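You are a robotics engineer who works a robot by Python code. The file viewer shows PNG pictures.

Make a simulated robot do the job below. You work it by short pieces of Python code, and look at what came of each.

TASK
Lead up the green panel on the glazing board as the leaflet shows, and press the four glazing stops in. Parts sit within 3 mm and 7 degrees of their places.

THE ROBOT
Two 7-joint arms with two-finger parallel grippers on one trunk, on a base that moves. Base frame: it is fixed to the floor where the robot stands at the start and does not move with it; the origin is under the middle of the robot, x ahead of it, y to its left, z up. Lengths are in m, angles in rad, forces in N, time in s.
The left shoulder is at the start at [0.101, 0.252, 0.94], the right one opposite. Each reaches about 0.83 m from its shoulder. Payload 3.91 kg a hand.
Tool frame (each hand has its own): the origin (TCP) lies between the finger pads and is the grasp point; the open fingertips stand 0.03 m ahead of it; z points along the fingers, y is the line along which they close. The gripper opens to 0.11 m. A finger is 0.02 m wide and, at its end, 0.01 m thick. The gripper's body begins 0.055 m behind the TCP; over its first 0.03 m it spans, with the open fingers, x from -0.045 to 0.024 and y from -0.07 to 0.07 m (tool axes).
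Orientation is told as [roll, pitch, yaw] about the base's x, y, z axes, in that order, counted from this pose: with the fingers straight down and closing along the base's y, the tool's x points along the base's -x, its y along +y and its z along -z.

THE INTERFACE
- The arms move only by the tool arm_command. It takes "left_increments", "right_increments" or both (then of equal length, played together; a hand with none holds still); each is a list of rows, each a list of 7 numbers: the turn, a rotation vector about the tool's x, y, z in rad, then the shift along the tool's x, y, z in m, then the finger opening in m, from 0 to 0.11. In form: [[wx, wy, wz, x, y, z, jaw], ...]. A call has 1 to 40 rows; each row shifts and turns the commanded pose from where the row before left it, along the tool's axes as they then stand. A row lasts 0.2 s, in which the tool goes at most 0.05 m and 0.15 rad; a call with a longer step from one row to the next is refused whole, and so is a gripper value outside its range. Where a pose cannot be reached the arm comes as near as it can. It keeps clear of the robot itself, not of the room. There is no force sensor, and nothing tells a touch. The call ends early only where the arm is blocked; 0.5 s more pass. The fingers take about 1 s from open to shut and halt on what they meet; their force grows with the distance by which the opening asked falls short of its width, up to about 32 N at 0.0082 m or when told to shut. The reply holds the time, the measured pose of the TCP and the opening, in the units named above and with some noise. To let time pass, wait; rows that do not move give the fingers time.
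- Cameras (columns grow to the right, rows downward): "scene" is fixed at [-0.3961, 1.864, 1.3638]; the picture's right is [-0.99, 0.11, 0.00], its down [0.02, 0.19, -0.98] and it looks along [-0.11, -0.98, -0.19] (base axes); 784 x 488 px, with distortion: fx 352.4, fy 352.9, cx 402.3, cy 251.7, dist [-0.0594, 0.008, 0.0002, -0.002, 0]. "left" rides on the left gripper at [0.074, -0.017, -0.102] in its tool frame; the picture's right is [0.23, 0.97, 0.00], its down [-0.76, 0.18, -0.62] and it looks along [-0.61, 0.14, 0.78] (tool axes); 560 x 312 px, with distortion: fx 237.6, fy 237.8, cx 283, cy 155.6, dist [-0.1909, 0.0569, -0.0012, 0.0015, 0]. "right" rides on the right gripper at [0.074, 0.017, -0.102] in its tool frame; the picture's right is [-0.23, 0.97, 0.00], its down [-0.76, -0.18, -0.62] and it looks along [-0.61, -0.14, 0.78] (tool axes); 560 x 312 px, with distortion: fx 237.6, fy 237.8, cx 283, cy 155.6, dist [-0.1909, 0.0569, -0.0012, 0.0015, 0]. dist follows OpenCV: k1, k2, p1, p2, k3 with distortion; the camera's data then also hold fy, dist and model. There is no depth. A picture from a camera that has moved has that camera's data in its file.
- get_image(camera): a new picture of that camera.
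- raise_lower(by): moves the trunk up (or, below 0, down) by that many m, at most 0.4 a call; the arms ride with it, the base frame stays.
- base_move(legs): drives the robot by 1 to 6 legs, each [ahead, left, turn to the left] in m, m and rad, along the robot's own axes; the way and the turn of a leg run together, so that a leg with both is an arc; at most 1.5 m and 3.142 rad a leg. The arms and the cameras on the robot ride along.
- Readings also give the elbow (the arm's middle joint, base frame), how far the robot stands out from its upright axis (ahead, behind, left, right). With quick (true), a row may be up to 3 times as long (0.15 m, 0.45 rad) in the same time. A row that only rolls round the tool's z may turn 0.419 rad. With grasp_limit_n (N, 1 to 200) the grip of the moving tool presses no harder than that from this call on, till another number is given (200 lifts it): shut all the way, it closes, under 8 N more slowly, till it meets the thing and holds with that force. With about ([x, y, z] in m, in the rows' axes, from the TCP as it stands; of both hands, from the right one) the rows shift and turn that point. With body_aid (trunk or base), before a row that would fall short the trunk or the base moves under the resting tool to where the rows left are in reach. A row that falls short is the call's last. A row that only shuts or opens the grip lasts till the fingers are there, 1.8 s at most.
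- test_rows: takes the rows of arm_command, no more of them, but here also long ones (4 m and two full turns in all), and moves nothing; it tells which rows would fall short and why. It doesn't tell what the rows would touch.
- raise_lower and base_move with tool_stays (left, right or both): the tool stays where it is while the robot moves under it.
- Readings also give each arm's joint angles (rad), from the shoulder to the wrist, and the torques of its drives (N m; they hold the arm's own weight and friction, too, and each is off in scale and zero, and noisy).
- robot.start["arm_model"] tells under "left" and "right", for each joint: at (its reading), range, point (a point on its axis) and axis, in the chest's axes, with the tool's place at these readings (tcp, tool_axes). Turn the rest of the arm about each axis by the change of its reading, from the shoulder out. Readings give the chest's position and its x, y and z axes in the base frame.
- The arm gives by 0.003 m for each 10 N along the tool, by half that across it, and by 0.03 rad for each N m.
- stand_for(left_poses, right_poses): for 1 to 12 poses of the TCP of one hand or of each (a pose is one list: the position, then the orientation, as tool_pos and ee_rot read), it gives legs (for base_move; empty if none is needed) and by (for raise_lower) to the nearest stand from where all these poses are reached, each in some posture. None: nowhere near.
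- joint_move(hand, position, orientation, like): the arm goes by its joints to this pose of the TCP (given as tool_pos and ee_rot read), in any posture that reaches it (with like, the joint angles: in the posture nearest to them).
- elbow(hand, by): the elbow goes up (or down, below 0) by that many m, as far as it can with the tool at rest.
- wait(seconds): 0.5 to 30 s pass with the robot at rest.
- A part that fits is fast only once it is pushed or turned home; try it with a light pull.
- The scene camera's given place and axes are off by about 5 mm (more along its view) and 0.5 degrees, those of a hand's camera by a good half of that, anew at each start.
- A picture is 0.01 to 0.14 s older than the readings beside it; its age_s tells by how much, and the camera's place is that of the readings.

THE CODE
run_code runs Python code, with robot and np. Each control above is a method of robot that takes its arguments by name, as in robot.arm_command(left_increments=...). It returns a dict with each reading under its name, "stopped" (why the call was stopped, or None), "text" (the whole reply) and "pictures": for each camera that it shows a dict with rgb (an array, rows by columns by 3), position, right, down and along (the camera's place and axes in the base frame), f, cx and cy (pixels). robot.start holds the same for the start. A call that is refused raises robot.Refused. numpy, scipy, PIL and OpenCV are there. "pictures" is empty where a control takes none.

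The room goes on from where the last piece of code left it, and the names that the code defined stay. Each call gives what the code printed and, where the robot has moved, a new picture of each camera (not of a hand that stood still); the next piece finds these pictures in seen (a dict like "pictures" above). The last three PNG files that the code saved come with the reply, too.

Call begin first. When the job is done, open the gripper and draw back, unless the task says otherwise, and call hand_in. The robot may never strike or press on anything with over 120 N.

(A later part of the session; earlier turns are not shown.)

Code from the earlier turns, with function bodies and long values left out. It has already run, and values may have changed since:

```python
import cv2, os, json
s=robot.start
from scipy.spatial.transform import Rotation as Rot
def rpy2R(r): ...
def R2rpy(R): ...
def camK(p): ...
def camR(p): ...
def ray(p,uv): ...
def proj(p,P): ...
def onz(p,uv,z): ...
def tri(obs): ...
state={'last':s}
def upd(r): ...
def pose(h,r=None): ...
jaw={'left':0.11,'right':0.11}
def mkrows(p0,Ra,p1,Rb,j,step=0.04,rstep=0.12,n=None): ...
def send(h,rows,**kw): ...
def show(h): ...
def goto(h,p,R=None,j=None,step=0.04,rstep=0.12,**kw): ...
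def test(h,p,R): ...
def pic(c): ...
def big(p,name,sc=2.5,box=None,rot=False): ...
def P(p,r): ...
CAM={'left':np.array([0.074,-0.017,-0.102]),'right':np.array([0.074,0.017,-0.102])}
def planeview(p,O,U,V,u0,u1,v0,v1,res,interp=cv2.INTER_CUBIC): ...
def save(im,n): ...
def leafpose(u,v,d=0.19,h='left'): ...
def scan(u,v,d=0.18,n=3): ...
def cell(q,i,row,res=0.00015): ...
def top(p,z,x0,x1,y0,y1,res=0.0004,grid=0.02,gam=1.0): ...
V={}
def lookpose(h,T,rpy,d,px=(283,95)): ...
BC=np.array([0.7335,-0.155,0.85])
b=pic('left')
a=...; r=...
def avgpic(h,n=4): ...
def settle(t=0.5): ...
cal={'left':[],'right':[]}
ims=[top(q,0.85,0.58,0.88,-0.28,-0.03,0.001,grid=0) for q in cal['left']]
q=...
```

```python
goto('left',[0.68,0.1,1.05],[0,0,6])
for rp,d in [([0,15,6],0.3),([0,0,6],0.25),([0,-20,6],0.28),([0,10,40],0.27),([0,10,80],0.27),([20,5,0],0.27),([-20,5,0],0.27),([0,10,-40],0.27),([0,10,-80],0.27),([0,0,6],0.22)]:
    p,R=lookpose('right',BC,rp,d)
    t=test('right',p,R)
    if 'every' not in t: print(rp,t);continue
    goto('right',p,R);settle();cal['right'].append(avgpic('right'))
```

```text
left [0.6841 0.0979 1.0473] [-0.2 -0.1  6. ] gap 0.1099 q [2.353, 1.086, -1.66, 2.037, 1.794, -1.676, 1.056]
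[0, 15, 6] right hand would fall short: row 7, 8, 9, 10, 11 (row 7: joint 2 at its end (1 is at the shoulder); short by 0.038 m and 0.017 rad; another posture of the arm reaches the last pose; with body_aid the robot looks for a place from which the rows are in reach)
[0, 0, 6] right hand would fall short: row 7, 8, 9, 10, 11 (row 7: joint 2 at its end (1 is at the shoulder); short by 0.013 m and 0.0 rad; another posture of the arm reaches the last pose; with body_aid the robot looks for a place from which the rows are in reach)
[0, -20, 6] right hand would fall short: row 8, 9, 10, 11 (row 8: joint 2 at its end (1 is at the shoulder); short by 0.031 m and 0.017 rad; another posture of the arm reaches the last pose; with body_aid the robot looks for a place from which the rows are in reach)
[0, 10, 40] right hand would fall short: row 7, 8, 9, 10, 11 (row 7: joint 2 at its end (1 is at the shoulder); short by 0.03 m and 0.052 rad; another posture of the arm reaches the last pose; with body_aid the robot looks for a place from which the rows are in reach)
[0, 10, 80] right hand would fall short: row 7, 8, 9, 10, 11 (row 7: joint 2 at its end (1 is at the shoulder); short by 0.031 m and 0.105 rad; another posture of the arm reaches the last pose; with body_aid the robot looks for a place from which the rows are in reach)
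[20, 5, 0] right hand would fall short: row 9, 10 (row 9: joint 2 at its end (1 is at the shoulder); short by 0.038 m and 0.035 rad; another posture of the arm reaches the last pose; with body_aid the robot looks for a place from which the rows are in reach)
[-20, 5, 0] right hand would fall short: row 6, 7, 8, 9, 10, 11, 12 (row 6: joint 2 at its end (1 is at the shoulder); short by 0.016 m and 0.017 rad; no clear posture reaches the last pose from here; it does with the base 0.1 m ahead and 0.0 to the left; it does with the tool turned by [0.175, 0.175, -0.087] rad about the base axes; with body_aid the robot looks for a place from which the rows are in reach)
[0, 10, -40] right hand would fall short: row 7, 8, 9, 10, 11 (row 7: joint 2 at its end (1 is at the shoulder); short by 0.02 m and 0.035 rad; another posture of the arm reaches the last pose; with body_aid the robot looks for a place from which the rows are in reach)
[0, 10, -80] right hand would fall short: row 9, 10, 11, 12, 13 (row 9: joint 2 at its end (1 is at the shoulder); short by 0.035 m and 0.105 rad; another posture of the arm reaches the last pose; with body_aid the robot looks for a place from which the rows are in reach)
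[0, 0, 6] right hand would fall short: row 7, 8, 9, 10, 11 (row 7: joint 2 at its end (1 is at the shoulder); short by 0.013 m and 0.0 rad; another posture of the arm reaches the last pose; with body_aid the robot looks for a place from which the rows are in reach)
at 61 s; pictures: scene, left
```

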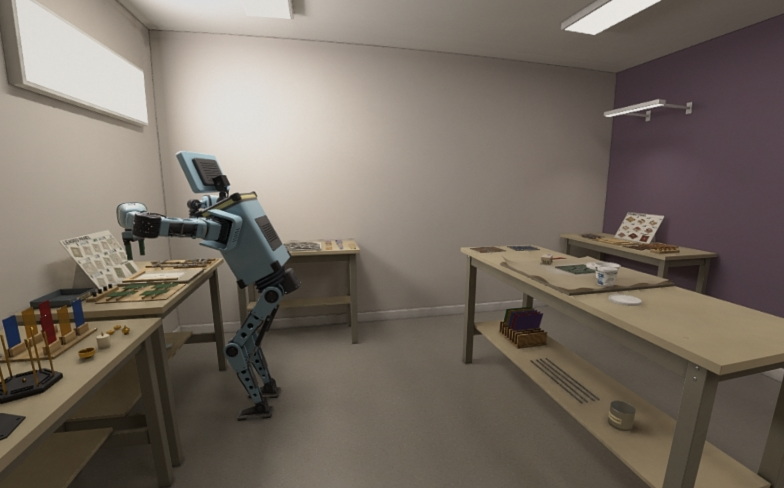

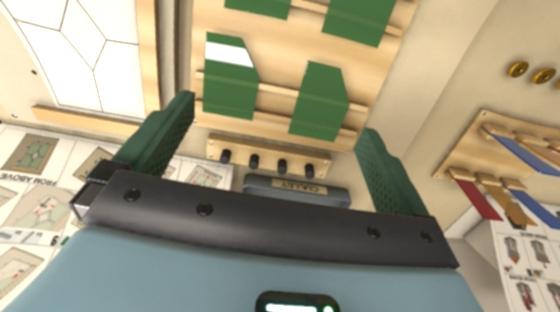

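```python
AM=s['arm_model']
def fk(h,q,r=None,pts=False):
    r=r or state['last'];m=AM[h]
    Rt=np.eye(3);t=np.zeros(3);J=[]
    for i in range(7):
        a=np.array(m['axis'][i]);a=a/np.linalg.norm(a);pt=np.array(m['point'][i])
        J.append(Rt@pt+t)
        Ri=Rot.from_rotvec(a*(q[i]-m['at'][i])).as_matrix()
        t=t+Rt@(pt-Ri@pt);Rt=Rt@Ri
    C=np.array(r['chest axes']).T;c=np.array(r['chest position'])
    p=C@(Rt@np.array(m['tcp'])+t)+c;R=C@Rt@np.array(m['tool_axes']).T
    if pts: return p,R,np.array(J)@C.T+c
    return p,R
r=state['last']
for h in('left','right'):
    p,R=fk(h,r[h+'_joint angles']);print(p,np.degrees(R2rpy(R)),r[h+'_tool_pos'],np.degrees(r[h+'_ee_rot']))
ql=np.array(r['left_joint angles'])
for s6 in (1,-1):
    q=ql*np.array([1,1,-1,1,-1,s6,-1]);p,R=fk('right',q);print(q,p,np.degrees(R2rpy(R)))
```

```text
[0.6842 0.0981 1.0482] [-0.1475 -0.1409  5.8793] [0.6841, 0.0979, 1.0473] [-0.1719 -0.0573  5.9588]
[ 0.6803 -0.5601  1.0468] [ 0.4099 -0.0877  5.8634] [0.6805, -0.5591, 1.0456] [ 0.2865 -0.0573  6.0734]
[ 2.353  1.086  1.66   2.037 -1.794 -1.676 -1.056] [ 0.2441 -0.7489  0.8993] [  19.9493   26.2513 -111.2874]
[ 2.353  1.086  1.66   2.037 -1.794  1.676 -1.056] [ 0.1027 -0.8483  1.2354] [-157.9884    3.3015  -54.8635]
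at 61 s; pictures: none, as the robot has not moved
```

```python
from scipy.optimize import least_squares
def ik(h,p,R,q0,w=0.0):
    rg=np.array(AM[h]['range']);mid=rg.mean(1);half=(rg[:,1]-rg[:,0])/2
    def f(q):
        a,b=fk(h,q)
        return np.r_[(a-p)*10,Rot.from_matrix(R.T@b).as_rotvec()*2,w*((q-mid)/half)**3]
    o=least_squares(f,np.clip(q0,rg[:,0]+1e-3,rg[:,1]-1e-3),bounds=(rg[:,0],rg[:,1]),max_nfev=80)
    return o.x,np.linalg.norm(o.fun[:6])
rng=np.random.default_rng(0)
rg=np.array(AM['right']['range']);sols=[]
for i in range(24):
    q,e=ik('right',np.array([0.7,-0.3,1.0]),rpy2R([0,0,0.1]),rng.uniform(rg[:,0],rg[:,1]),0.03)
    if e<0.01 and not any(np.abs(q-x).max()<0.1 for x in sols):
        sols.append(q);print(q,fk('right',q,pts=True)[2][3])
print(fk('left',ql,pts=True)[2],fk('right',r['right_joint angles'],pts=True)[2])
```

```text
[ 2.2412  0.5246 -1.6791  1.9079 -1.3975  1.5098 -1.8707] [ 0.6101 -0.595   1.2034]
[ 2.2179  0.5267 -1.6517  1.9077  1.7299 -1.5311  1.2743] [ 0.611  -0.5955  1.1973]
[[ 0.3115 -0.0209  1.1429]
 [ 0.3113  0.0491  1.1429]
 [ 0.3551  0.1375  1.1577]
 [ 0.4834  0.3301  1.1982]
 [ 0.5634  0.2679  1.2156]
 [ 0.6836  0.0986  1.2382]
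 [ 0.6838  0.0985  1.1832]] [[ 0.3126 -0.3849  1.1428]
 [ 0.3128 -0.4549  1.1428]
 [ 0.3416 -0.5469  1.1691]
 [ 0.437  -0.7516  1.2335]
 [ 0.5282 -0.7049  1.2404]
 [ 0.6801 -0.5614  1.2368]
 [ 0.6802 -0.5611  1.1818]]
at 61 s; pictures: none, as the robot has not moved
```

```python
goto('right',[0.62,-0.56,1.15],[0,0,6])
q,e=ik('right',np.array([0.62,-0.52,1.15]),rpy2R([0,0,0.1]),np.array([2.2412,0.5246,-1.6791,1.9079,-1.3975,1.5098,-1.8707]),0.03);print(q,e)
try:
    r=upd(robot.joint_move(hand='right',position=[0.62,-0.52,1.15],orientation=[0,0,0.1],like=[float(x) for x in q]));print(r['text'])
except robot.Refused as e: print(e)
```

```text
right [ 0.6207 -0.5616  1.1503] [-0.1 -0.3  6. ] gap 0.11 q [-0.105, 1.915, 1.059, 2.061, -1.086, 1.819, -2.433]
[ 2.476   1.1662 -1.426   2.1006 -1.1127  1.945  -2.2028] 0.0004951452409268888
t: 69.1
left_tool_pos: [0.684, 0.098, 1.0476]
left_ee_rot: [-0.005, -0.003, 0.104]
left_finger_gap: 0.1099
left_joint angles: [2.157, 1.084, -1.555, 2.032, 1.719, -1.679, 1.058]
left_joint torques: [12.81, -2.67, 9.59, -1.09, -0.24, 0.07, -0.06]
left_elbow: [0.4835, 0.3305, 1.2006]
right_tool_pos: [0.6212, -0.5202, 1.15]
right_ee_rot: [-0.001, -0.003, 0.1]
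right_finger_gap: 0.11
right_joint angles: [2.232, 1.171, -1.269, 2.124, -1.192, 1.957, -2.196]
right_joint torques: [16.34, -0.9, 6.66, -1.9, -0.05, -0.11, -0.03]
right_elbow: [0.4539, -0.7497, 1.216]
trunk travel left (down, up): [-0.407, 0.107]
robot x, y, heading: [0.2525, -0.2014, 0.007]
stands out: [0.487, 0.28, 0.599, 0.619]
chest position: [0.2874, -0.2036, 1.1744]
chest axes: [[0.9155, 0.0027, -0.4022], [-0.0029, 1.0, 0.0], [0.4022, 0.0011, 0.9155]]
at 69 s; pictures: scene, right
```

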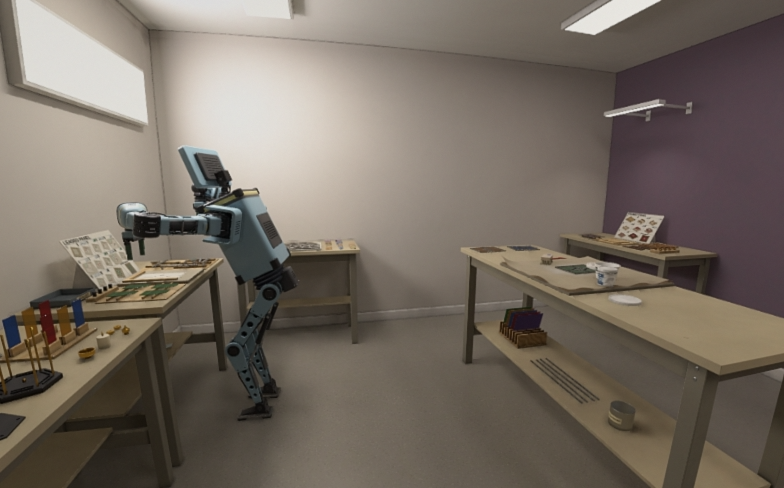

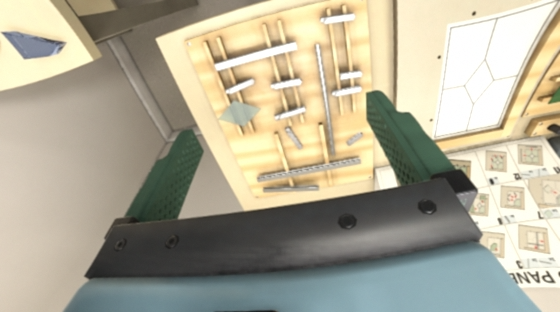

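```python
goto('right',[0.70,-0.35,1.03],[0,0,6])
for rp,d in [([0,15,6],0.3),([0,0,6],0.25),([0,-20,6],0.28),([0,10,40],0.27),([0,10,80],0.27),([20,5,0],0.27),([-20,5,0],0.27),([0,10,-40],0.27),([0,10,-80],0.27),([0,0,6],0.22)]:
    p,R=lookpose('right',BC,rp,d)
    t=test('right',p,R)
    if 'every' not in t: print(rp,t);continue
    goto('right',p,R);settle();cal['right'].append(avgpic('right'))
```

```text
right [ 0.6987 -0.3469  1.0244] [-0.3  0.2  6.1] gap 0.11 q [2.086, 0.66, -1.524, 1.951, -1.463, 1.646, -1.95]
right [ 0.7336 -0.1467  1.0357] [ 0.2 15.1  6.1] gap 0.11 q [2.1, -0.028, -1.501, 1.143, -1.278, 1.789, -2.03]
right [ 0.7058 -0.1521  0.9765] [0.2 0.  5.8] gap 0.11 q [2.1, 0.098, -1.585, 1.566, -1.499, 1.56, -1.772]
right [ 0.6458 -0.1531  0.9782] [ -0.2 -20.1   5.8] gap 0.11 q [2.187, 0.108, -1.658, 1.991, -1.798, 1.522, -1.339]
right [ 0.7209 -0.1551  0.9991] [ 0.4 10.1 40.5] gap 0.11 q [2.126, 0.005, -1.573, 1.323, -1.365, 1.735, -2.517]
[0, 10, 80] right hand would fall short: row 6 (row 6: joint 7 at its end (1 is at the shoulder); short by 0.001 m and 0.105 rad; another posture of the arm reaches the last pose; with body_aid the robot looks for a place from which the rows are in reach)
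right [ 0.7129 -0.1969  0.9906] [19.9  5.   0. ] gap 0.11 q [2.011, 0.396, -1.484, 1.74, -1.41, 1.335, -1.792]
[-20, 5, 0] right hand would fall short: row 6 (row 6: the arm would meet the robot's body; short by 0.008 m and 0.052 rad; no clear posture reaches the last pose from here; it does with the base 0.1 m ahead and 0.0 to the left; it does with the tool turned by [0.175, 0.175, -0.087] rad about the base axes; with body_aid the robot looks for a place from which the rows are in reach)
right [ 0.7322 -0.1431  0.9975] [  0.    9.9 -40.1] gap 0.11 q [2.11, 0.086, -1.566, 1.379, -1.332, 1.527, -1.147]
right [ 0.7409 -0.1453  0.9988] [  0.    9.9 -80.1] gap 0.11 q [2.161, 0.134, -1.623, 1.464, -1.363, 1.393, -0.421]
right [ 0.7182 -0.1516  0.9477] [-0.1  0.2  6.2] gap 0.11 q [2.079, 0.079, -1.672, 1.506, -1.503, 1.482, -1.826]
at 88 s; pictures: scene, right
```

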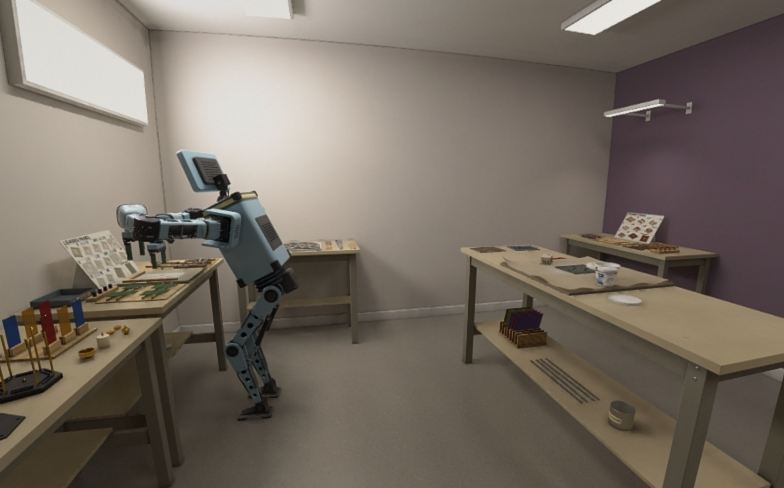

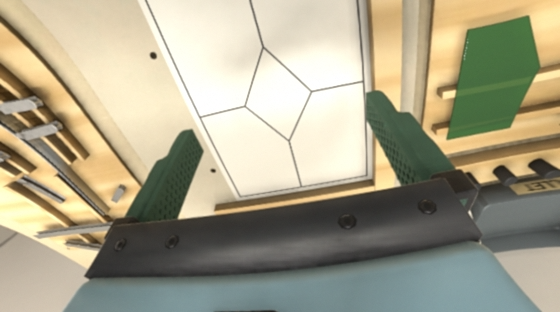

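```python
from scipy.ndimage import map_coordinates, gaussian_filter
def segs(W,H,a,b):
    return np.array([[(-W,-H),(W,-H)],[(-W,H),(W,H)],[(-W,-H),(-W,H)],[(W,-H),(W,H)],
      [(0,b),(0,H)],[(0,-b),(0,-H)],[(a,0),(W,0)],[(-a,0),(-W,0)],
      [(0,b),(a,0)],[(0,b),(-a,0)],[(0,-b),(a,0)],[(0,-b),(-a,0)]],float)
def bframe(x,y,z,th,rx=0,ry=0):
    Rm=Rot.from_rotvec([rx,ry,0]).as_matrix()@np.array([[np.sin(th),np.cos(th),0],[-np.cos(th),np.sin(th),0],[0,0,1]])
    return np.array([x,y,z]),Rm   # columns U (right), V (away), up
def selfmask(h):
    m=np.zeros((312,560),np.uint8)
    if h=='left':
        cv2.fillPoly(m,[np.array([(0,312),(65,200),(95,155),(150,105),(180,86),(200,88),(198,125),(168,175),(372,205),(350,145),(362,122),(385,128),(435,210),(465,260),(490,312)])],1)
    else:
        cv2.fillPoly(m,[np.array([(55,312),(80,265),(108,215),(160,152),(185,124),(208,140),(184,212),(395,180),(362,122),(363,88),(385,86),(420,112),(480,178),(485,235),(545,312)])],1)
    return m>0
MASK={h:selfmask(h) for h in('left','right')}
def adj(p,d):
    q=dict(p);R=camR(p);q['position']=p['position']+R@d[:3];R=R@Rot.from_rotvec(d[3:6]).as_matrix()
    q['right'],q['down'],q['along']=R.T;return q
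def detect(p,O,Rm,SG,rad=4,thr=6,use=None):
    g=p['rgb'][...,2].astype(float)*0.5+p['rgb'][...,1]*0.5;g=gaussian_filter(g,0.6);out=[]
    for k,(A,B) in enumerate(SG):
        if use is not None and k not in use: continue
        Ln=np.linalg.norm(B-A)
        for t in np.arange(0.007,Ln-0.006,0.004)/Ln:
            X=A+(B-A)*t;X2=A+(B-A)*(t+0.001/Ln)
            uv=proj(p,O+np.array([np.r_[X,0],np.r_[X2,0]])@Rm.T)
            if not np.isfinite(uv).all():continue
            u=uv[0]
            if not(7<u[0]<552 and 7<u[1]<304) or MASK[p['hand']][int(u[1]),int(u[0])]:continue
            d=uv[1]-uv[0];d/=np.linalg.norm(d);n=np.array([-d[1],d[0]])
            ss=np.arange(-rad-2,rad+2.01,0.25)
            pr=np.mean([map_coordinates(g,[u[1]+ss*n[1]+e*d[1],u[0]+ss*n[0]+e*d[0]],order=1) for e in(-1.5,-.5,.5,1.5)],0)
            rr=np.minimum(pr[:-16],pr[16:])-pr[8:-8];r2=(pr[:-16]+pr[16:])/2-pr[8:-8];i=np.argmax(rr)
            if rr[i]<thr or i<3 or i>len(rr)-4:continue
            c=np.polyfit(np.arange(-3,4),r2[i-3:i+4],2)
            if c[0]>=0: continue
            off=ss[8+i]+0.25*np.clip(-c[1]/2/c[0],-2,2)
            out.append((k,*(u+off*n)))
    return np.array(out)
def lineres(p,O,Rm,SG,D,rays=None):
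    if rays is None: rays=ray(p,D[:,1:])
    k=D[:,0].astype(int)
    A=O+np.c_[SG[k,0],np.zeros(len(k))]@Rm.T-p['position'];B=O+np.c_[SG[k,1],np.zeros(len(k))]@Rm.T-p['position']
    n=np.cross(A,B);n/=np.linalg.norm(n,axis=1)[:,None]
    return (n*rays).sum(1)*237.6
SG=segs(0.0755,0.1125,0.030,0.046)
views=cal['left']+cal['right']
for p in views:
    # coarse offset by template match in the rectified view
    O,Rm=bframe(0.7335,-0.155,0.85,np.radians(6.4))
    im=planeview(p,O,Rm[:,0],Rm[:,1],-0.08,0.08,-0.1,0.1,0.0005)[...,2].astype(np.float32)
    rid=np.clip(gaussian_filter(im,4)-gaussian_filter(im,1),0,20)
    T=np.zeros((300,240),np.float32)
    for A,B in SG[4:]: cv2.line(T,(int(120+A[0]/0.0005),int(150-A[1]/0.0005)),(int(120+B[0]/0.0005),int(150-B[1]/0.0005)),1,3)
    m=cv2.matchTemplate(rid,T,cv2.TM_CCOEFF_NORMED);i,j=np.unravel_index(m.argmax(),m.shape)
    du=(j-40)*0.0005;dv=-(i-50)*0.0005
    O=O+Rm@[du,dv,0]
    D=detect(p,O,Rm,SG,4,use=[1,3,0,4,5,6,7,8,9,10,11])
    o=least_squares(lambda d:lineres(adj(p,d),O,Rm,SG,D),np.zeros(6),loss='soft_l1',f_scale=0.3,x_scale=0.003)
    D=detect(adj(p,o.x),O,Rm,SG,1.5);p['D']=D
    o=least_squares(lambda d:lineres(adj(p,d),O,Rm,SG,D),o.x,loss='soft_l1',f_scale=0.3,x_scale=0.003)
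    print(p['hand'],du,dv,len(D),np.median(np.abs(o.fun)).round(3))
```

```text
left -0.001 -0.001 225 0.063
left -0.0015 0.004 193 0.072
left -0.001 0.011 207 0.06
left 0.002 -0.0005 218 0.035
left 0.0035 -0.0035 229 0.04
left -0.004 0.0025 183 0.068
left 0.003 0.0015 210 0.066
left -0.003 -0.0005 214 0.063
left -0.0055 -0.001 234 0.077
left -0.002 0.004 178 0.074
right 0.0035 -0.0015 229 0.045
right 0.004 -0.0005 217 0.043
right 0.005 0.006500000000000001 207 0.035
right 0.0005 0.0015 220 0.062
right 0.002 0.0 225 0.043
right 0.0055 -0.0045000000000000005 231 0.037
right 0.002 -0.009000000000000001 235 0.053
right 0.0045000000000000005 0.0025 199 0.054
at 88 s; pictures: none, as the robot has not moved
```

```python
for p in views:
    p['rc']=ray(p,p['D'][:,1:])@camR(p)
def nomcam(p):
    h=p['hand'];sg=1 if h=='left' else -1
    Rc=np.array([[0.2272*sg,0.9738,0],[-0.762,0.178*sg,-0.623],[-0.6068,0.142*sg,0.782]]).T
    U,_,Vt=np.linalg.svd(Rc);Rc=U@Vt
    q=dict(p);q['position']=p['tp']+p['tR']@CAM[h];q['right'],q['down'],q['along']=(p['tR']@Rc).T
    return q
def gres(x,vs,split=False):
    O,Rm=bframe(*x[:4]);SG=segs(*x[4:8]);out=[]
    for p in vs:
        q=adj(p,x[8:14] if p['hand']=='left' else x[14:20])
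        out.append(lineres(q,O,Rm,SG,p['D'],p['rc']@camR(q).T))
    return out if split else np.concatenate(out)
x0=np.r_[0.7335,-0.155,0.85,np.radians(6.4),0.0755,0.1125,0.030,0.046,np.zeros(12)]
for name,vs in (('cam',views),('tool',[nomcam(p) for p in views])):
    o=least_squares(gres,x0,args=(vs,),loss='soft_l1',f_scale=0.3,x_scale=0.003)
    print(name,o.x[:8],np.degrees(o.x[3]),'\n',o.x[8:14],o.x[14:20],'\n',np.array([np.sqrt(np.mean(r**2)) for r in gres(o.x,vs,True)]).round(2))
    if name=='cam':xc=o.x
```

```text
cam [ 0.73   -0.154   0.8599  0.1109  0.0752  0.1122  0.03    0.0462] 6.356519508323067 
 [ 0.0009 -0.0024 -0.0063 -0.0075  0.0017  0.0031] [ 0.0047 -0.0031 -0.0021 -0.0071 -0.0016 -0.0027] 
 [0.31 0.34 0.63 0.23 0.26 0.18 0.31 0.78 0.59 0.67 0.18 1.13 0.23 0.53 0.38 0.53 0.31 0.17]
tool [ 0.7298 -0.1547  0.8577  0.1158  0.0768  0.1144  0.0306  0.047 ] 6.634964442555068 
 [ 0.0005  0.0002 -0.0094 -0.0017  0.0038 -0.001 ] [ 0.0037 -0.0013 -0.0053 -0.0035  0.0028 -0.0058] 
 [0.4  0.56 0.49 0.45 0.66 0.52 0.43 0.53 0.32 1.13 0.49 0.22 0.3  0.24 0.68 0.16 0.32 0.44]
at 88 s; pictures: none, as the robot has not moved
```

```python
def setjaw(h,j,n=1,**kw):
    jaw[h]=j
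    r=send(h,[[0,0,0,0,0,0,j]]*n,**kw);return r
FG={'left':[],'right':[]}
goto('right',[0.70,-0.155,0.94],[0,0,6])
for j in (0.11,0.08,0.05,0.025,0.01,0.0):
    setjaw('right',j);settle();q=avgpic('right');FG['right'].append(q);print(q['gap'])
ims=[cv2.resize(q['rgb'][70:220,150:430],None,fx=2.4,fy=2.4,interpolation=cv2.INTER_CUBIC) for q in FG['right']]
save(np.vstack([np.hstack(ims[0:2]),np.hstack(ims[2:4]),np.hstack(ims[4:6])]),'a.png')
big(FG['right'][3],'b.png',8,(220,90,360,210))
```

```text
right [ 0.6983 -0.1565  0.9375] [0.  0.1 5.9] gap 0.11 q [2.07, 0.105, -1.684, 1.595, -1.522, 1.464, -1.756]
0.11
0.0802
0.0498
0.0251
0.0101
0.0
at 96 s; pictures: scene, right, a.png, b.png
```

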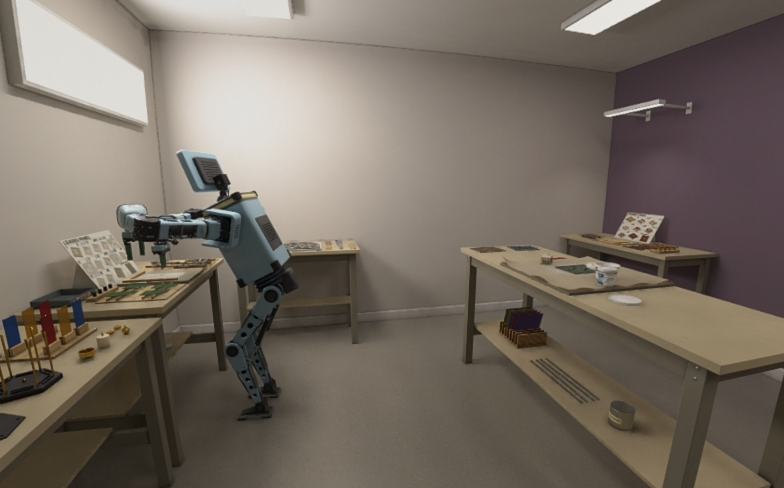

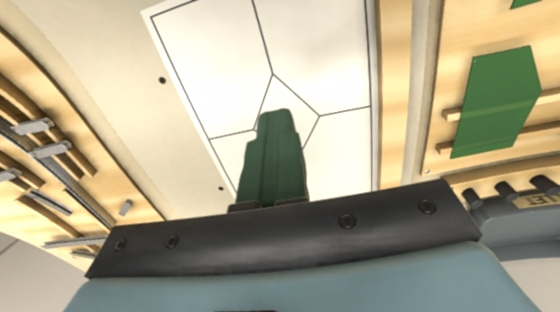

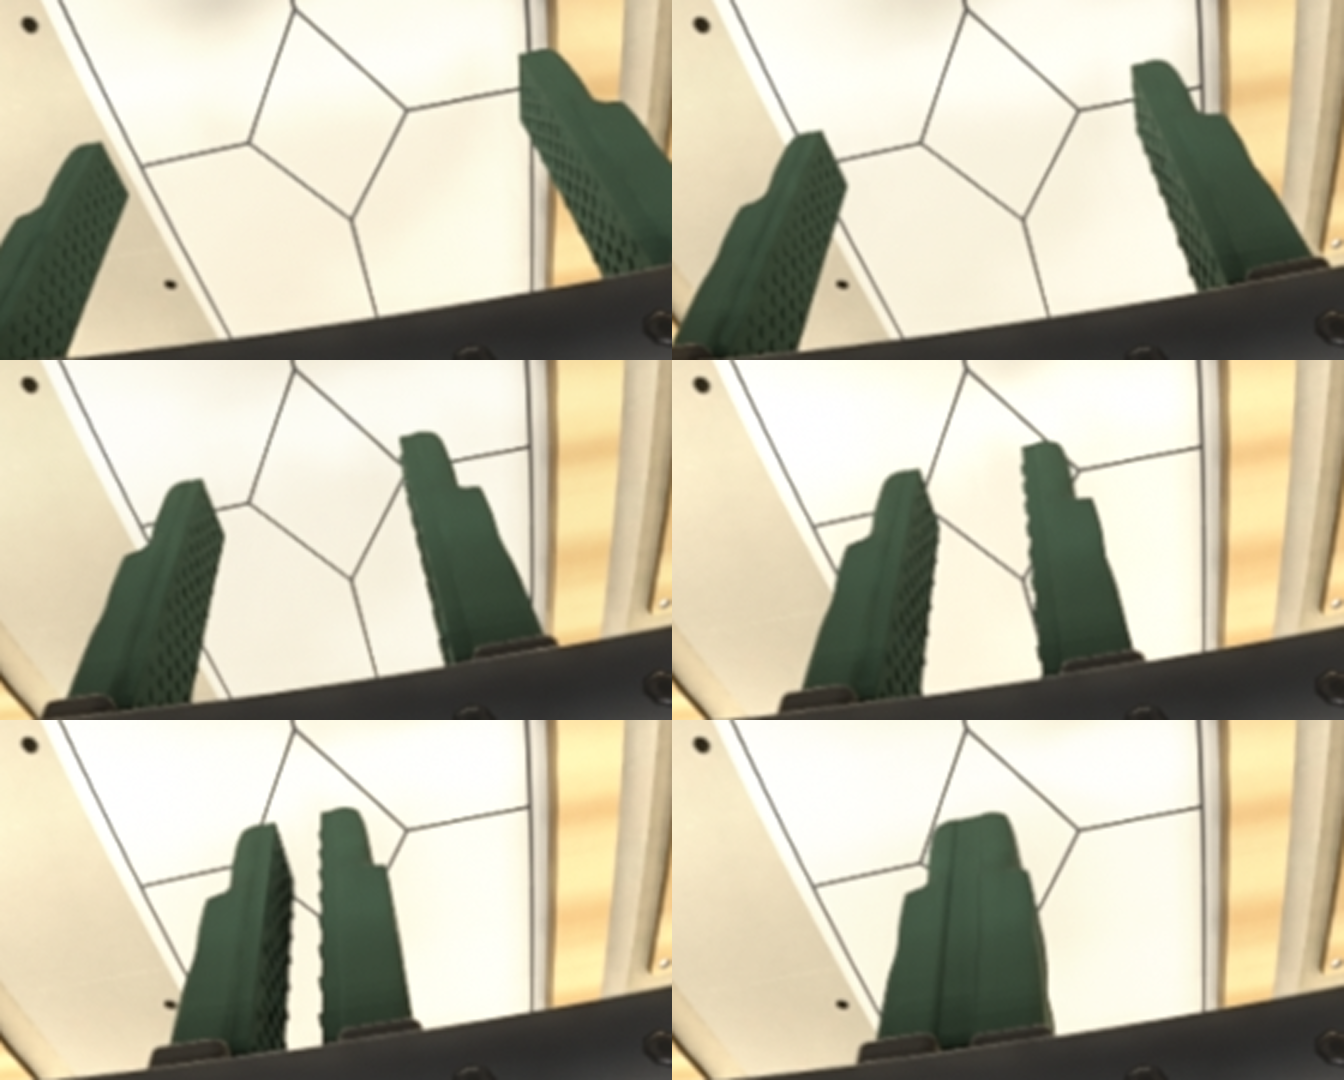

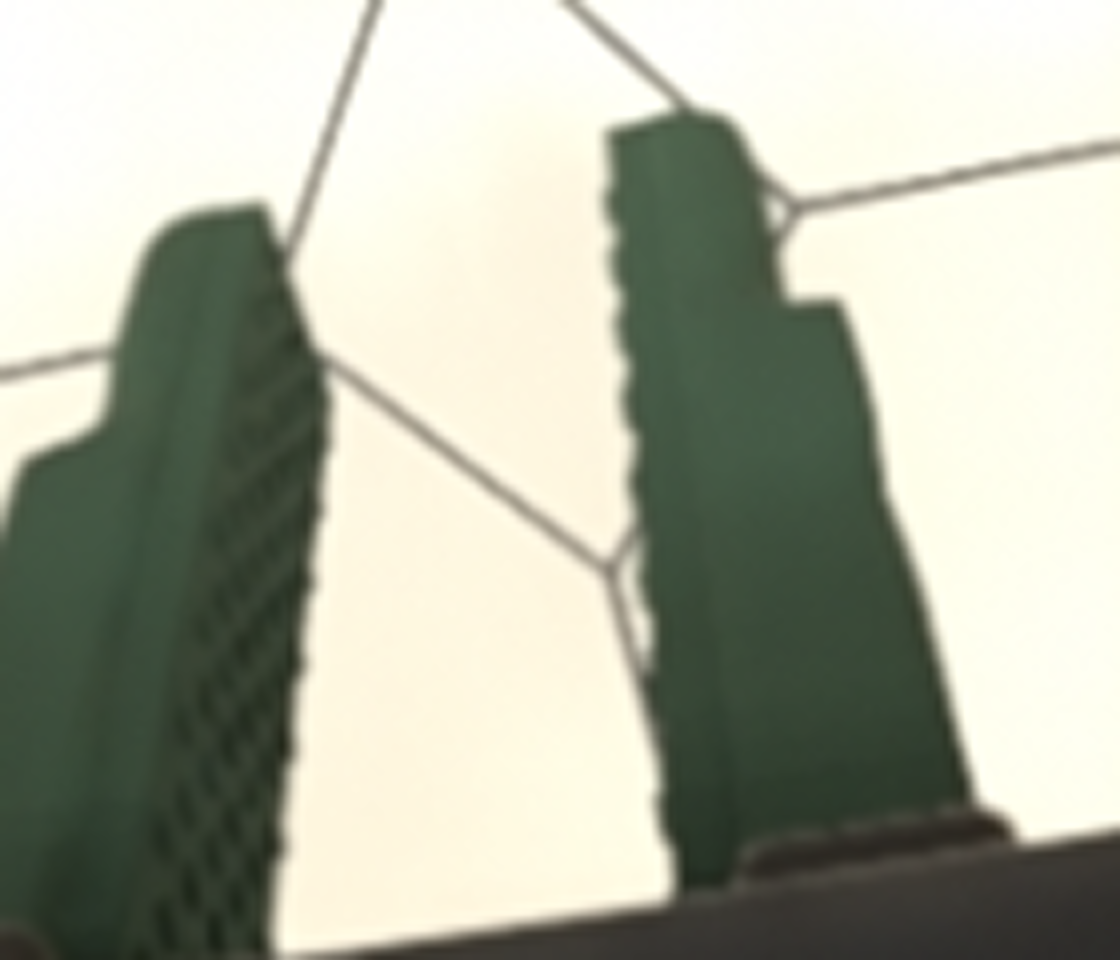

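```python
setjaw('right',0.11)
goto('right',[0.70,-0.45,1.05],[0,0,6])
goto('left',[0.70,-0.155,0.94],[0,0,6])
for j in (0.11,0.08,0.05,0.025):
    setjaw('left',j);settle();q=avgpic('left');FG['left'].append(q);print(q['gap'])
setjaw('left',0.11)
def crop(q,c,hw=20,sc=8):
    x,y=c;im=cv2.resize(q['rgb'][y-hw:y+hw,x-hw:x+hw],None,fx=sc,fy=sc,interpolation=cv2.INTER_CUBIC)
    return im
CR={}
for h,n in(('left','a.png'),('right','b.png')):
    rows=[]
    for sg in(-1,1):
        row=[]
        for i,q in enumerate(FG[h][:4]):
            c=proj(nomcam(q),q['tp']+q['tR']@np.array([0,sg*q['gap']/2,0.03]))[0].round().astype(int)
            CR[(h,sg,i)]=c;row.append(crop(q,c,22,8))
        rows.append(np.hstack(row))
    save(np.vstack(rows),n)
print(CR)
```

```text
right [ 0.7033 -0.4505  1.0538] [0.1 0.  6. ] gap 0.1097 q [2.283, 0.925, -1.58, 1.969, -1.351, 1.691, -2.189]
left [ 0.6942 -0.1556  0.942 ] [0.  0.2 6. ] gap 0.1099 q [2.037, 0.377, -1.602, 1.841, 1.569, -1.541, 1.566]
0.1099
0.0801
0.0501
0.0249
{('left', -1, 0): array([197, 103]), ('left', -1, 1): array([220, 107]), ('left', -1, 2): array([244, 112]), ('left', -1, 3): array([263, 116]), ('left', 1, 0): array([361, 136]), ('left', 1, 1): array([341, 132]), ('left', 1, 2): array([320, 127]), ('left', 1, 3): array([301, 124]), ('right', -1, 0): array([205, 136]), ('right', -1, 1): array([225, 132]), ('right', -1, 2): array([246, 127]), ('right', -1, 3): array([264, 124]), ('right', 1, 0): array([370, 103]), ('right', 1, 1): array([346, 107]), ('right', 1, 2): array([322, 112]), ('right', 1, 3): array([303, 116])}
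at 106 s; pictures: scene, right, left, a.png, b.png
```

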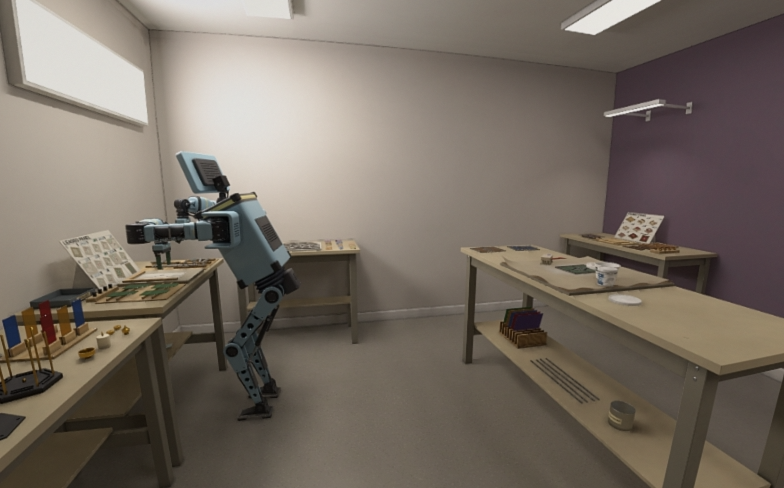

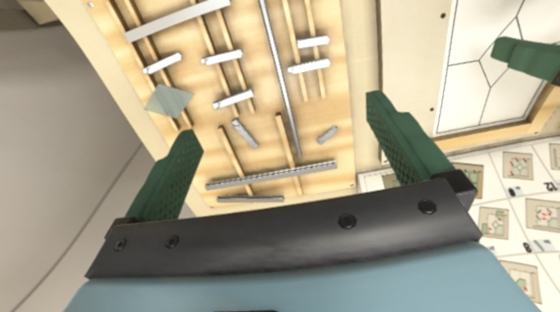

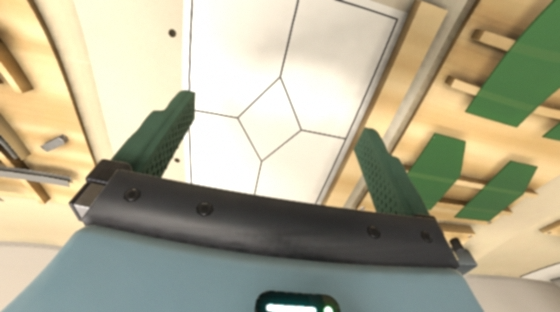

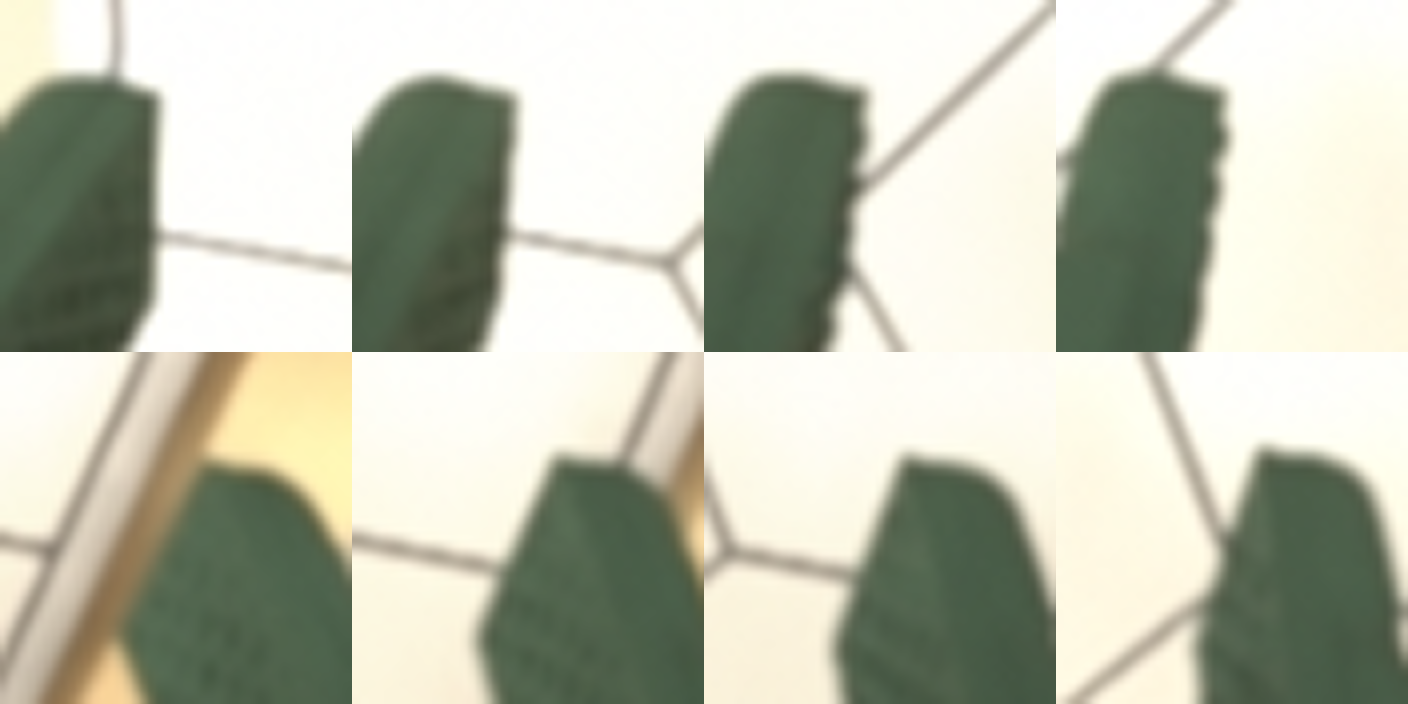

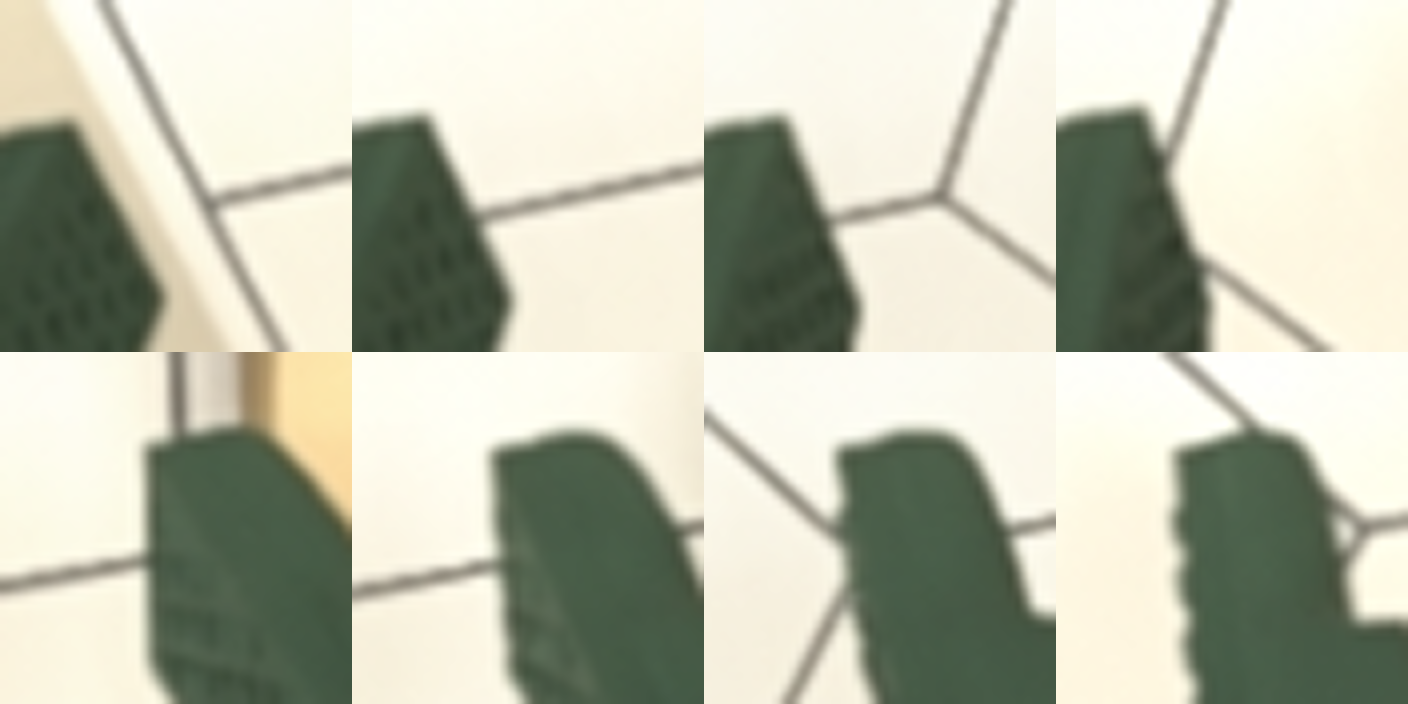

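```python
picks={('left',-1,1):[(161,93),(167,93),(164,88),(171,88)],('left',-1,-1):[(156,303),(147,305)],
('left',1,1):[(201,105),(202,101),(199,102),(204,93)],('left',1,-1):[(119,280),(124,288),(130,296)],
('right',-1,1):[(73,117),(77,113),(82,114),(89,104)],('right',-1,-1):[(164,298),(163,303),(157,312)],
('right',1,1):[(145,91),(138,98),(131,98),(116,100)],('right',1,-1):[(149,310),(156,316)]}
FO=[]
for (h,sg,sx),l in picks.items():
    for i,xy in enumerate(l): FO.append((h,sg,sx,FG[h][i]['gap'],CR[(h,sg,i)]-22+np.array(xy)/8-0.5))
RC={}
for h,sg in(('left',1),('right',-1)):
    RC[h]=Rot.from_matrix([p['tR'].T@camR(p) for p in cal[h]]).mean().as_matrix()
    print(h,np.mean([p['tR'].T@(p['position']-p['tp']) for p in cal[h]],0),np.std([p['tR'].T@(p['position']-p['tp']) for p in cal[h]],0))
def mount(h,d): return CAM[h]+d[:3],RC[h]@Rot.from_rotvec(d[3:6]).as_matrix()
def camfrom(p,tp,tR,m):
    q=dict(p);q['position']=tp+tR@m[0];q['right'],q['down'],q['along']=(tR@m[1]).T;return q
def tool_from_cam(p):
    R=camR(p)@RC[p['hand']].T;return p['position']-R@CAM[p['hand']],R
def fres(h,d,w,zt=0.03):
    q=camfrom(cal[h][0],np.zeros(3),np.eye(3),mount(h,d))
    return np.concatenate([proj(q,[sx*w,sg*g/2,zt])[0]-uv for hh,sg,sx,g,uv in FO if hh==h])
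for h in('left','right'):
    o=least_squares(lambda x:np.r_[fres(h,x[:6],x[6])/0.3,x[3:6]/0.005],np.r_[np.zeros(6),0.01],x_scale=0.003);print(h,o.x,np.std(o.fun)*0.3)
# shape of cartoon + per-view PnP
def fitview(p,SG,O,Rm,d0=np.zeros(6)):
    def f(d):
        q=adj(p,d);return lineres(q,O,Rm,SG,p['D'],p['rc']@camR(q).T)
    return least_squares(f,d0,loss='soft_l1',f_scale=0.15,x_scale=0.003)
O,Rm=bframe(*xc[:4]);shape=np.array([0.0752,0.1122,0.03,0.0462])
ds=[fitview(p,segs(*shape),O,Rm).x for p in views]
def f(x):
    SG=segs(0.075,*x[:3]);out=[]
    for i,p in enumerate(views):
        q=adj(p,x[3+6*i:9+6*i]);out.append(lineres(q,O,Rm,SG,p['D'],p['rc']@camR(q).T))
    return np.concatenate(out)
o=least_squares(f,np.r_[shape[1:],np.ravel(ds)],loss='soft_l1',f_scale=0.15,x_scale=0.003,max_nfev=15)
print(o.x[:3],np.median(np.abs(o.fun)));shape=np.r_[0.075,o.x[:3]]
for i,p in enumerate(views):
    q=adj(p,o.x[3+6*i:9+6*i]);p['bc']=(Rm.T@(q['position']-O),Rm.T@camR(q))
```

```text
left [ 0.0732 -0.0166 -0.1028] [0.0007 0.0011 0.0009]
right [ 0.0731  0.0174 -0.1024] [0.0011 0.0003 0.0007]
left [ 0.0012  0.0016  0.0009  0.0017 -0.001   0.0016  0.0094] 0.5000761898596376
right [-0.0013  0.0031  0.0051  0.0008  0.0041 -0.0014  0.0094] 0.4145689337968184
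[0.1119 0.03   0.0459] 0.04092570106066544
at 106 s; pictures: none, as the robot has not moved
```

```python
def jres(x,src,split=False):
    O,Rm=bframe(*x[:4]);sc=x[4];M={'left':mount('left',x[6:12]),'right':mount('right',x[12:18])};out=[]
    for p in views:
        m=M[p['hand']];Rc=Rm@p['bc'][1];c=O+Rm@p['bc'][0]*sc
        tR=Rc@m[1].T;tp=c-tR@m[0]
        a,A=(p['tp'],p['tR']);b,B=tool_from_cam(p)
        if src=='cam':a,A=b,B
        if src=='avg':a=(a+b)/2;A=Rot.from_matrix([A,B]).mean().as_matrix()
        out.append(np.r_[(a-tp)/0.001,Rot.from_matrix(A@tR.T).as_rotvec()/0.003])
    if split:return np.array(out)
    return np.r_[np.ravel(out),fres('left',x[6:12],x[5])/0.4,fres('right',x[12:18],x[5])/0.4]
for src in('tool','cam','avg'):
    o=least_squares(jres,np.r_[xc[:4],1,0.01,np.zeros(12)],args=(src,),x_scale=0.003)
    print(src,o.x[:6],o.x[6:12],o.x[12:18],o.cost)
    E=jres(o.x,src,True);print(E.std(0))
    if src!='avg':print(E.round(1))
xj=o.x
```

```text
tool [ 0.7299 -0.1548  0.8577  0.111   0.9863  0.0094] [ 0.0015  0.0021  0.0009  0.001  -0.0045  0.0001] [-0.0006  0.0036  0.0056 -0.0056  0.0023 -0.0009] 55.29978000349932
[0.5631 0.6363 0.7541 0.3377 0.4552 0.3438]
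[[ 0.1 -0.3  1.4  0.7  0.1  0. ]
 [ 0.7 -0.6  0.4  0.6  0.  -0.3]
 [ 0.6 -0.5  0.4  0.4 -0.  -0.5]
 [-0.8 -0.9 -0.1  0.4 -0.4 -0.5]
 [-0.1  0.6 -0.   0.7  0.4  0.2]
 [ 0.2 -0.3 -1.5  0.   0.1 -0.2]
 [ 0.4  0.6  0.9  0.7  0.1 -0.3]
 [-1.1  0.6 -0.3 -0.3 -1.1  0.5]
 [ 0.2  0.2 -0.6  0.1 -1.2  0.3]
 [-0.3  1.7 -0.8 -0.1  0.2  0.2]
 [-1.1  0.1  1.2  0.1 -0.4  0.3]
 [ 0.3 -0.1 -0.1  0.1 -0.  -0.1]
 [ 0.5 -0.1 -0.4 -0.2 -0.1 -0.3]
 [-0.5 -0.1  0.6  0.2 -1.  -0.2]
 [ 0.4  0.6  0.5  0.5  0.3 -0.2]
 [ 0.3 -0.4 -0.3  0.1 -0.1  0.6]
 [ 0.6 -1.  -0.1  1.   0.   0.6]
 [-0.2  0.  -1.2  0.5  0.2 -0.3]]
cam [ 0.7303 -0.1543  0.8599  0.1107  0.9797  0.0094] [ 0.0014  0.0022  0.001   0.001  -0.0046  0.0003] [-0.0005  0.0036  0.0055 -0.0057  0.0021 -0.0007] 52.01077533373562
[0.6683 0.5327 0.5636 0.368  0.3577 0.3438]
[[-0.9 -0.9  0.6  0.8 -0.2 -0.2]
 [ 0.8  0.5 -0.1  0.2 -0.2 -0.1]
 [ 0.3 -0.3  1.3 -0.1 -0.4 -0.3]
 [-0.4 -0.1  0.1  0.4 -0.  -0. ]
 [-0.2 -0.5  0.1  0.5  0.3 -0.2]
 [-0.  -0.   0.1 -0.1  0.3  0. ]
 [ 0.1 -0.2 -0.4  0.4  0.1 -0.3]
 [-0.8 -0.8  0.3 -0.4 -0.7  0.3]
 [ 1.   0.7 -0.1 -0.1 -0.7  0.1]
 [ 0.5  1.1 -0.1  0.6 -0.   0.2]
 [ 0.1  0.5  0.   0.1 -0.2 -0.2]
 [-1.5  0.2 -1.4 -0.2  0.3 -0.2]
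 [-0.2  0.1  0.4  0.1  0.6  0. ]
 [-0.8  0.8  0.6  0.8 -0.3 -0.2]
 [ 0.4 -0.4 -0.3  0.3 -0.5 -0.4]
 [ 0.8 -0.5 -0.2 -0.1 -0.3  1.1]
 [ 0.  -0.1  0.   0.8  0.4 -0.1]
 [ 0.8  0.1 -0.8 -0.2  0.1  0.5]]
avg [ 0.7301 -0.1545  0.8588  0.1108  0.983   0.0094] [ 0.0015  0.0022  0.0009  0.001  -0.0045  0.0002] [-0.0005  0.0036  0.0056 -0.0057  0.0022 -0.0008] 48.78942096785225
[0.4963 0.4569 0.5267 0.3093 0.3653 0.2922]
at 106 s; pictures: none, as the robot has not moved
```

```python
MNT={'left':mount('left',xj[6:12]),'right':mount('right',xj[12:18])}
BO,BR=bframe(*xj[:4]);shape=shape*xj[4];SG=segs(*shape);TH=np.degrees(xj[3]);print(BO,shape,TH)
def cc(p):
    b,B=tool_from_cam(p)
    tp=(p['tp']+b)/2;tR=Rot.from_matrix([p['tR'],B]).mean().as_matrix()
    q=camfrom(p,tp,tR,MNT[p['hand']]);q['tp']=tp;q['tR']=tR;return q
def look(h,n=4): return cc(avgpic(h,n))
def W(u,v,w=0): return BO+BR@np.array([u,v,w])
def B(P): return (np.array(P)-BO)@BR
def btop(p,w,u0,u1,v0,v1,res=0.0003,grid=0.01,gam=1.0):
    im=planeview(p,W(0,0,w),BR[:,0],BR[:,1],u0,u1,v0,v1,res).copy()
    if gam!=1: im=(255*(im/255.)**gam).astype(np.uint8)
    if grid:
        for x in np.arange(np.ceil(v0/grid)*grid,v1,grid):
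            r=int(round((v1-x)/res));cv2.line(im,(0,r),(10,r),(255,0,0),1);cv2.putText(im,'%d'%round(x*1000),(12,r+4),0,0.38,(255,0,0),1,cv2.LINE_AA)
        for y in np.arange(np.ceil(u0/grid)*grid,u1,grid):
            c=int(round((y-u0)/res));cv2.line(im,(c,0),(c,10),(0,0,255),1);cv2.putText(im,'%d'%round(y*1000),(c-12,22),0,0.38,(0,0,255),1,cv2.LINE_AA)
    return im
def lowest(p,R,g=0.11):
    pts=[p+R@np.array([a,b,c]) for a in(-.01,.01) for b in(-g/2-.01,g/2+.01) for c in(0.03,)]+[p+R@np.array([a,b,c]) for a in(-.045,.095) for b in(-.07,.07) for c in(-0.055 if a<0 else -0.09,)]
    return min(x[2] for x in pts)
def lookat(h,T,rpy,d,px=(283,70),zmin=0.885):
    p,R=lookpose(h,T,rpy,d,px)
    while lowest(p,R)<zmin:
        d+=0.005;p,R=lookpose(h,T,rpy,d,px)
    t=test(h,p,R)
    if 'every' not in t: print(t);return None
    goto(h,p,R);settle();print('d',d);return look(h)
goto('left',[0.68,0.1,1.03],[0,0,6])
V['c1']=lookat('right',[0.66,-0.46,0.85],[0,-30,6],0.13)
big(V['c1'],'a.png',4,(130,0,480,200),rot=True)
V['c2']=lookat('right',[0.72,-0.53,0.855],[0,-30,6],0.13)
big(V['c2'],'b.png',4,(110,0,460,200),rot=True)
```

```text
[ 0.7301 -0.1545  0.8588] [0.0737 0.11   0.0294 0.0451] 6.3494714867016855
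left [0.6863 0.1013 1.0317] [-0.1  0.2  6. ] gap 0.1101 q [2.145, 1.094, -1.473, 2.042, 1.716, -1.726, 1.061]
right hand would fall short: row 5 (row 5: joint 4 at its end (1 is at the shoulder); short by 0.022 m and 0.07 rad; the last pose is in reach with the trunk moved by 0.05 m; with body_aid the robot looks for a place from which the rows are in reach)
Traceback (most recent call last):
  File "code28", line 32, in <module>
    big(V['c1'],'a.png',4,(130,0,480,200),rot=True)
    ~~~^^^^^^^^^^^^^^^^^^^^^^^^^^^^^^^^^^^^^^^^^^^^
  File "code3", line 41, in big
    im=p['rgb']
       ~^^^^^^^
TypeError: 'NoneType' object is not subscriptable
at 108 s; pictures: scene, left
```

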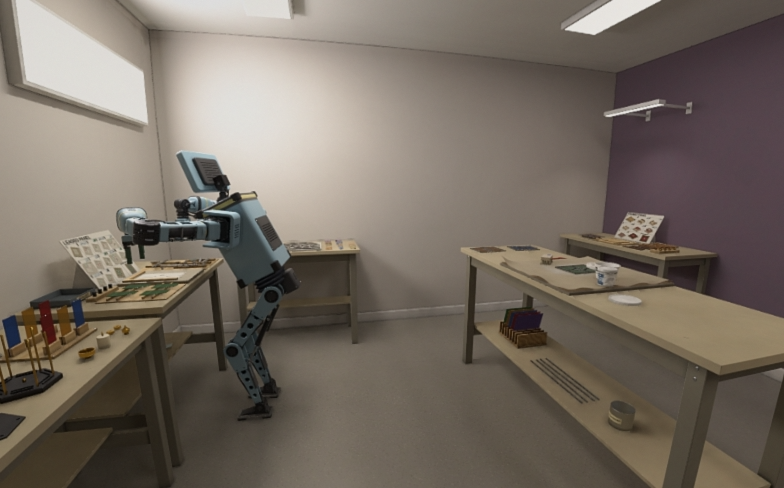

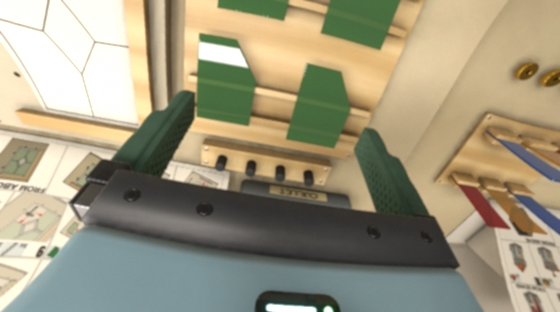

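```python
r=upd(robot.raise_lower(by=0.06));print(r['chest position'],r['trunk travel left (down, up)'])
V['c1']=lookat('right',[0.66,-0.46,0.85],[0,-25,6],0.13)
if V['c1']:big(V['c1'],'a.png',4,(130,0,480,200),rot=True)
V['c2']=lookat('right',[0.72,-0.53,0.855],[0,-30,6],0.13)
if V['c2']:big(V['c2'],'b.png',4,(110,0,460,200),rot=True)
```

```text
[0.271, -0.2015, 1.2147] [-0.464, 0.051]
right [ 0.6484 -0.4635  0.923 ] [ -0.1 -25.    6. ] gap 0.1097 q [1.326, 1.152, -1.374, 2.354, -2.353, 1.312, -1.984]
d 0.18000000000000005
right [ 0.709  -0.538   0.9119] [  0.2 -30.1   6. ] gap 0.1097 q [1.306, 1.264, -1.346, 2.131, -2.316, 1.031, -2.211]
d 0.17000000000000004
at 113 s; pictures: scene, right, left, a.png, b.png
```

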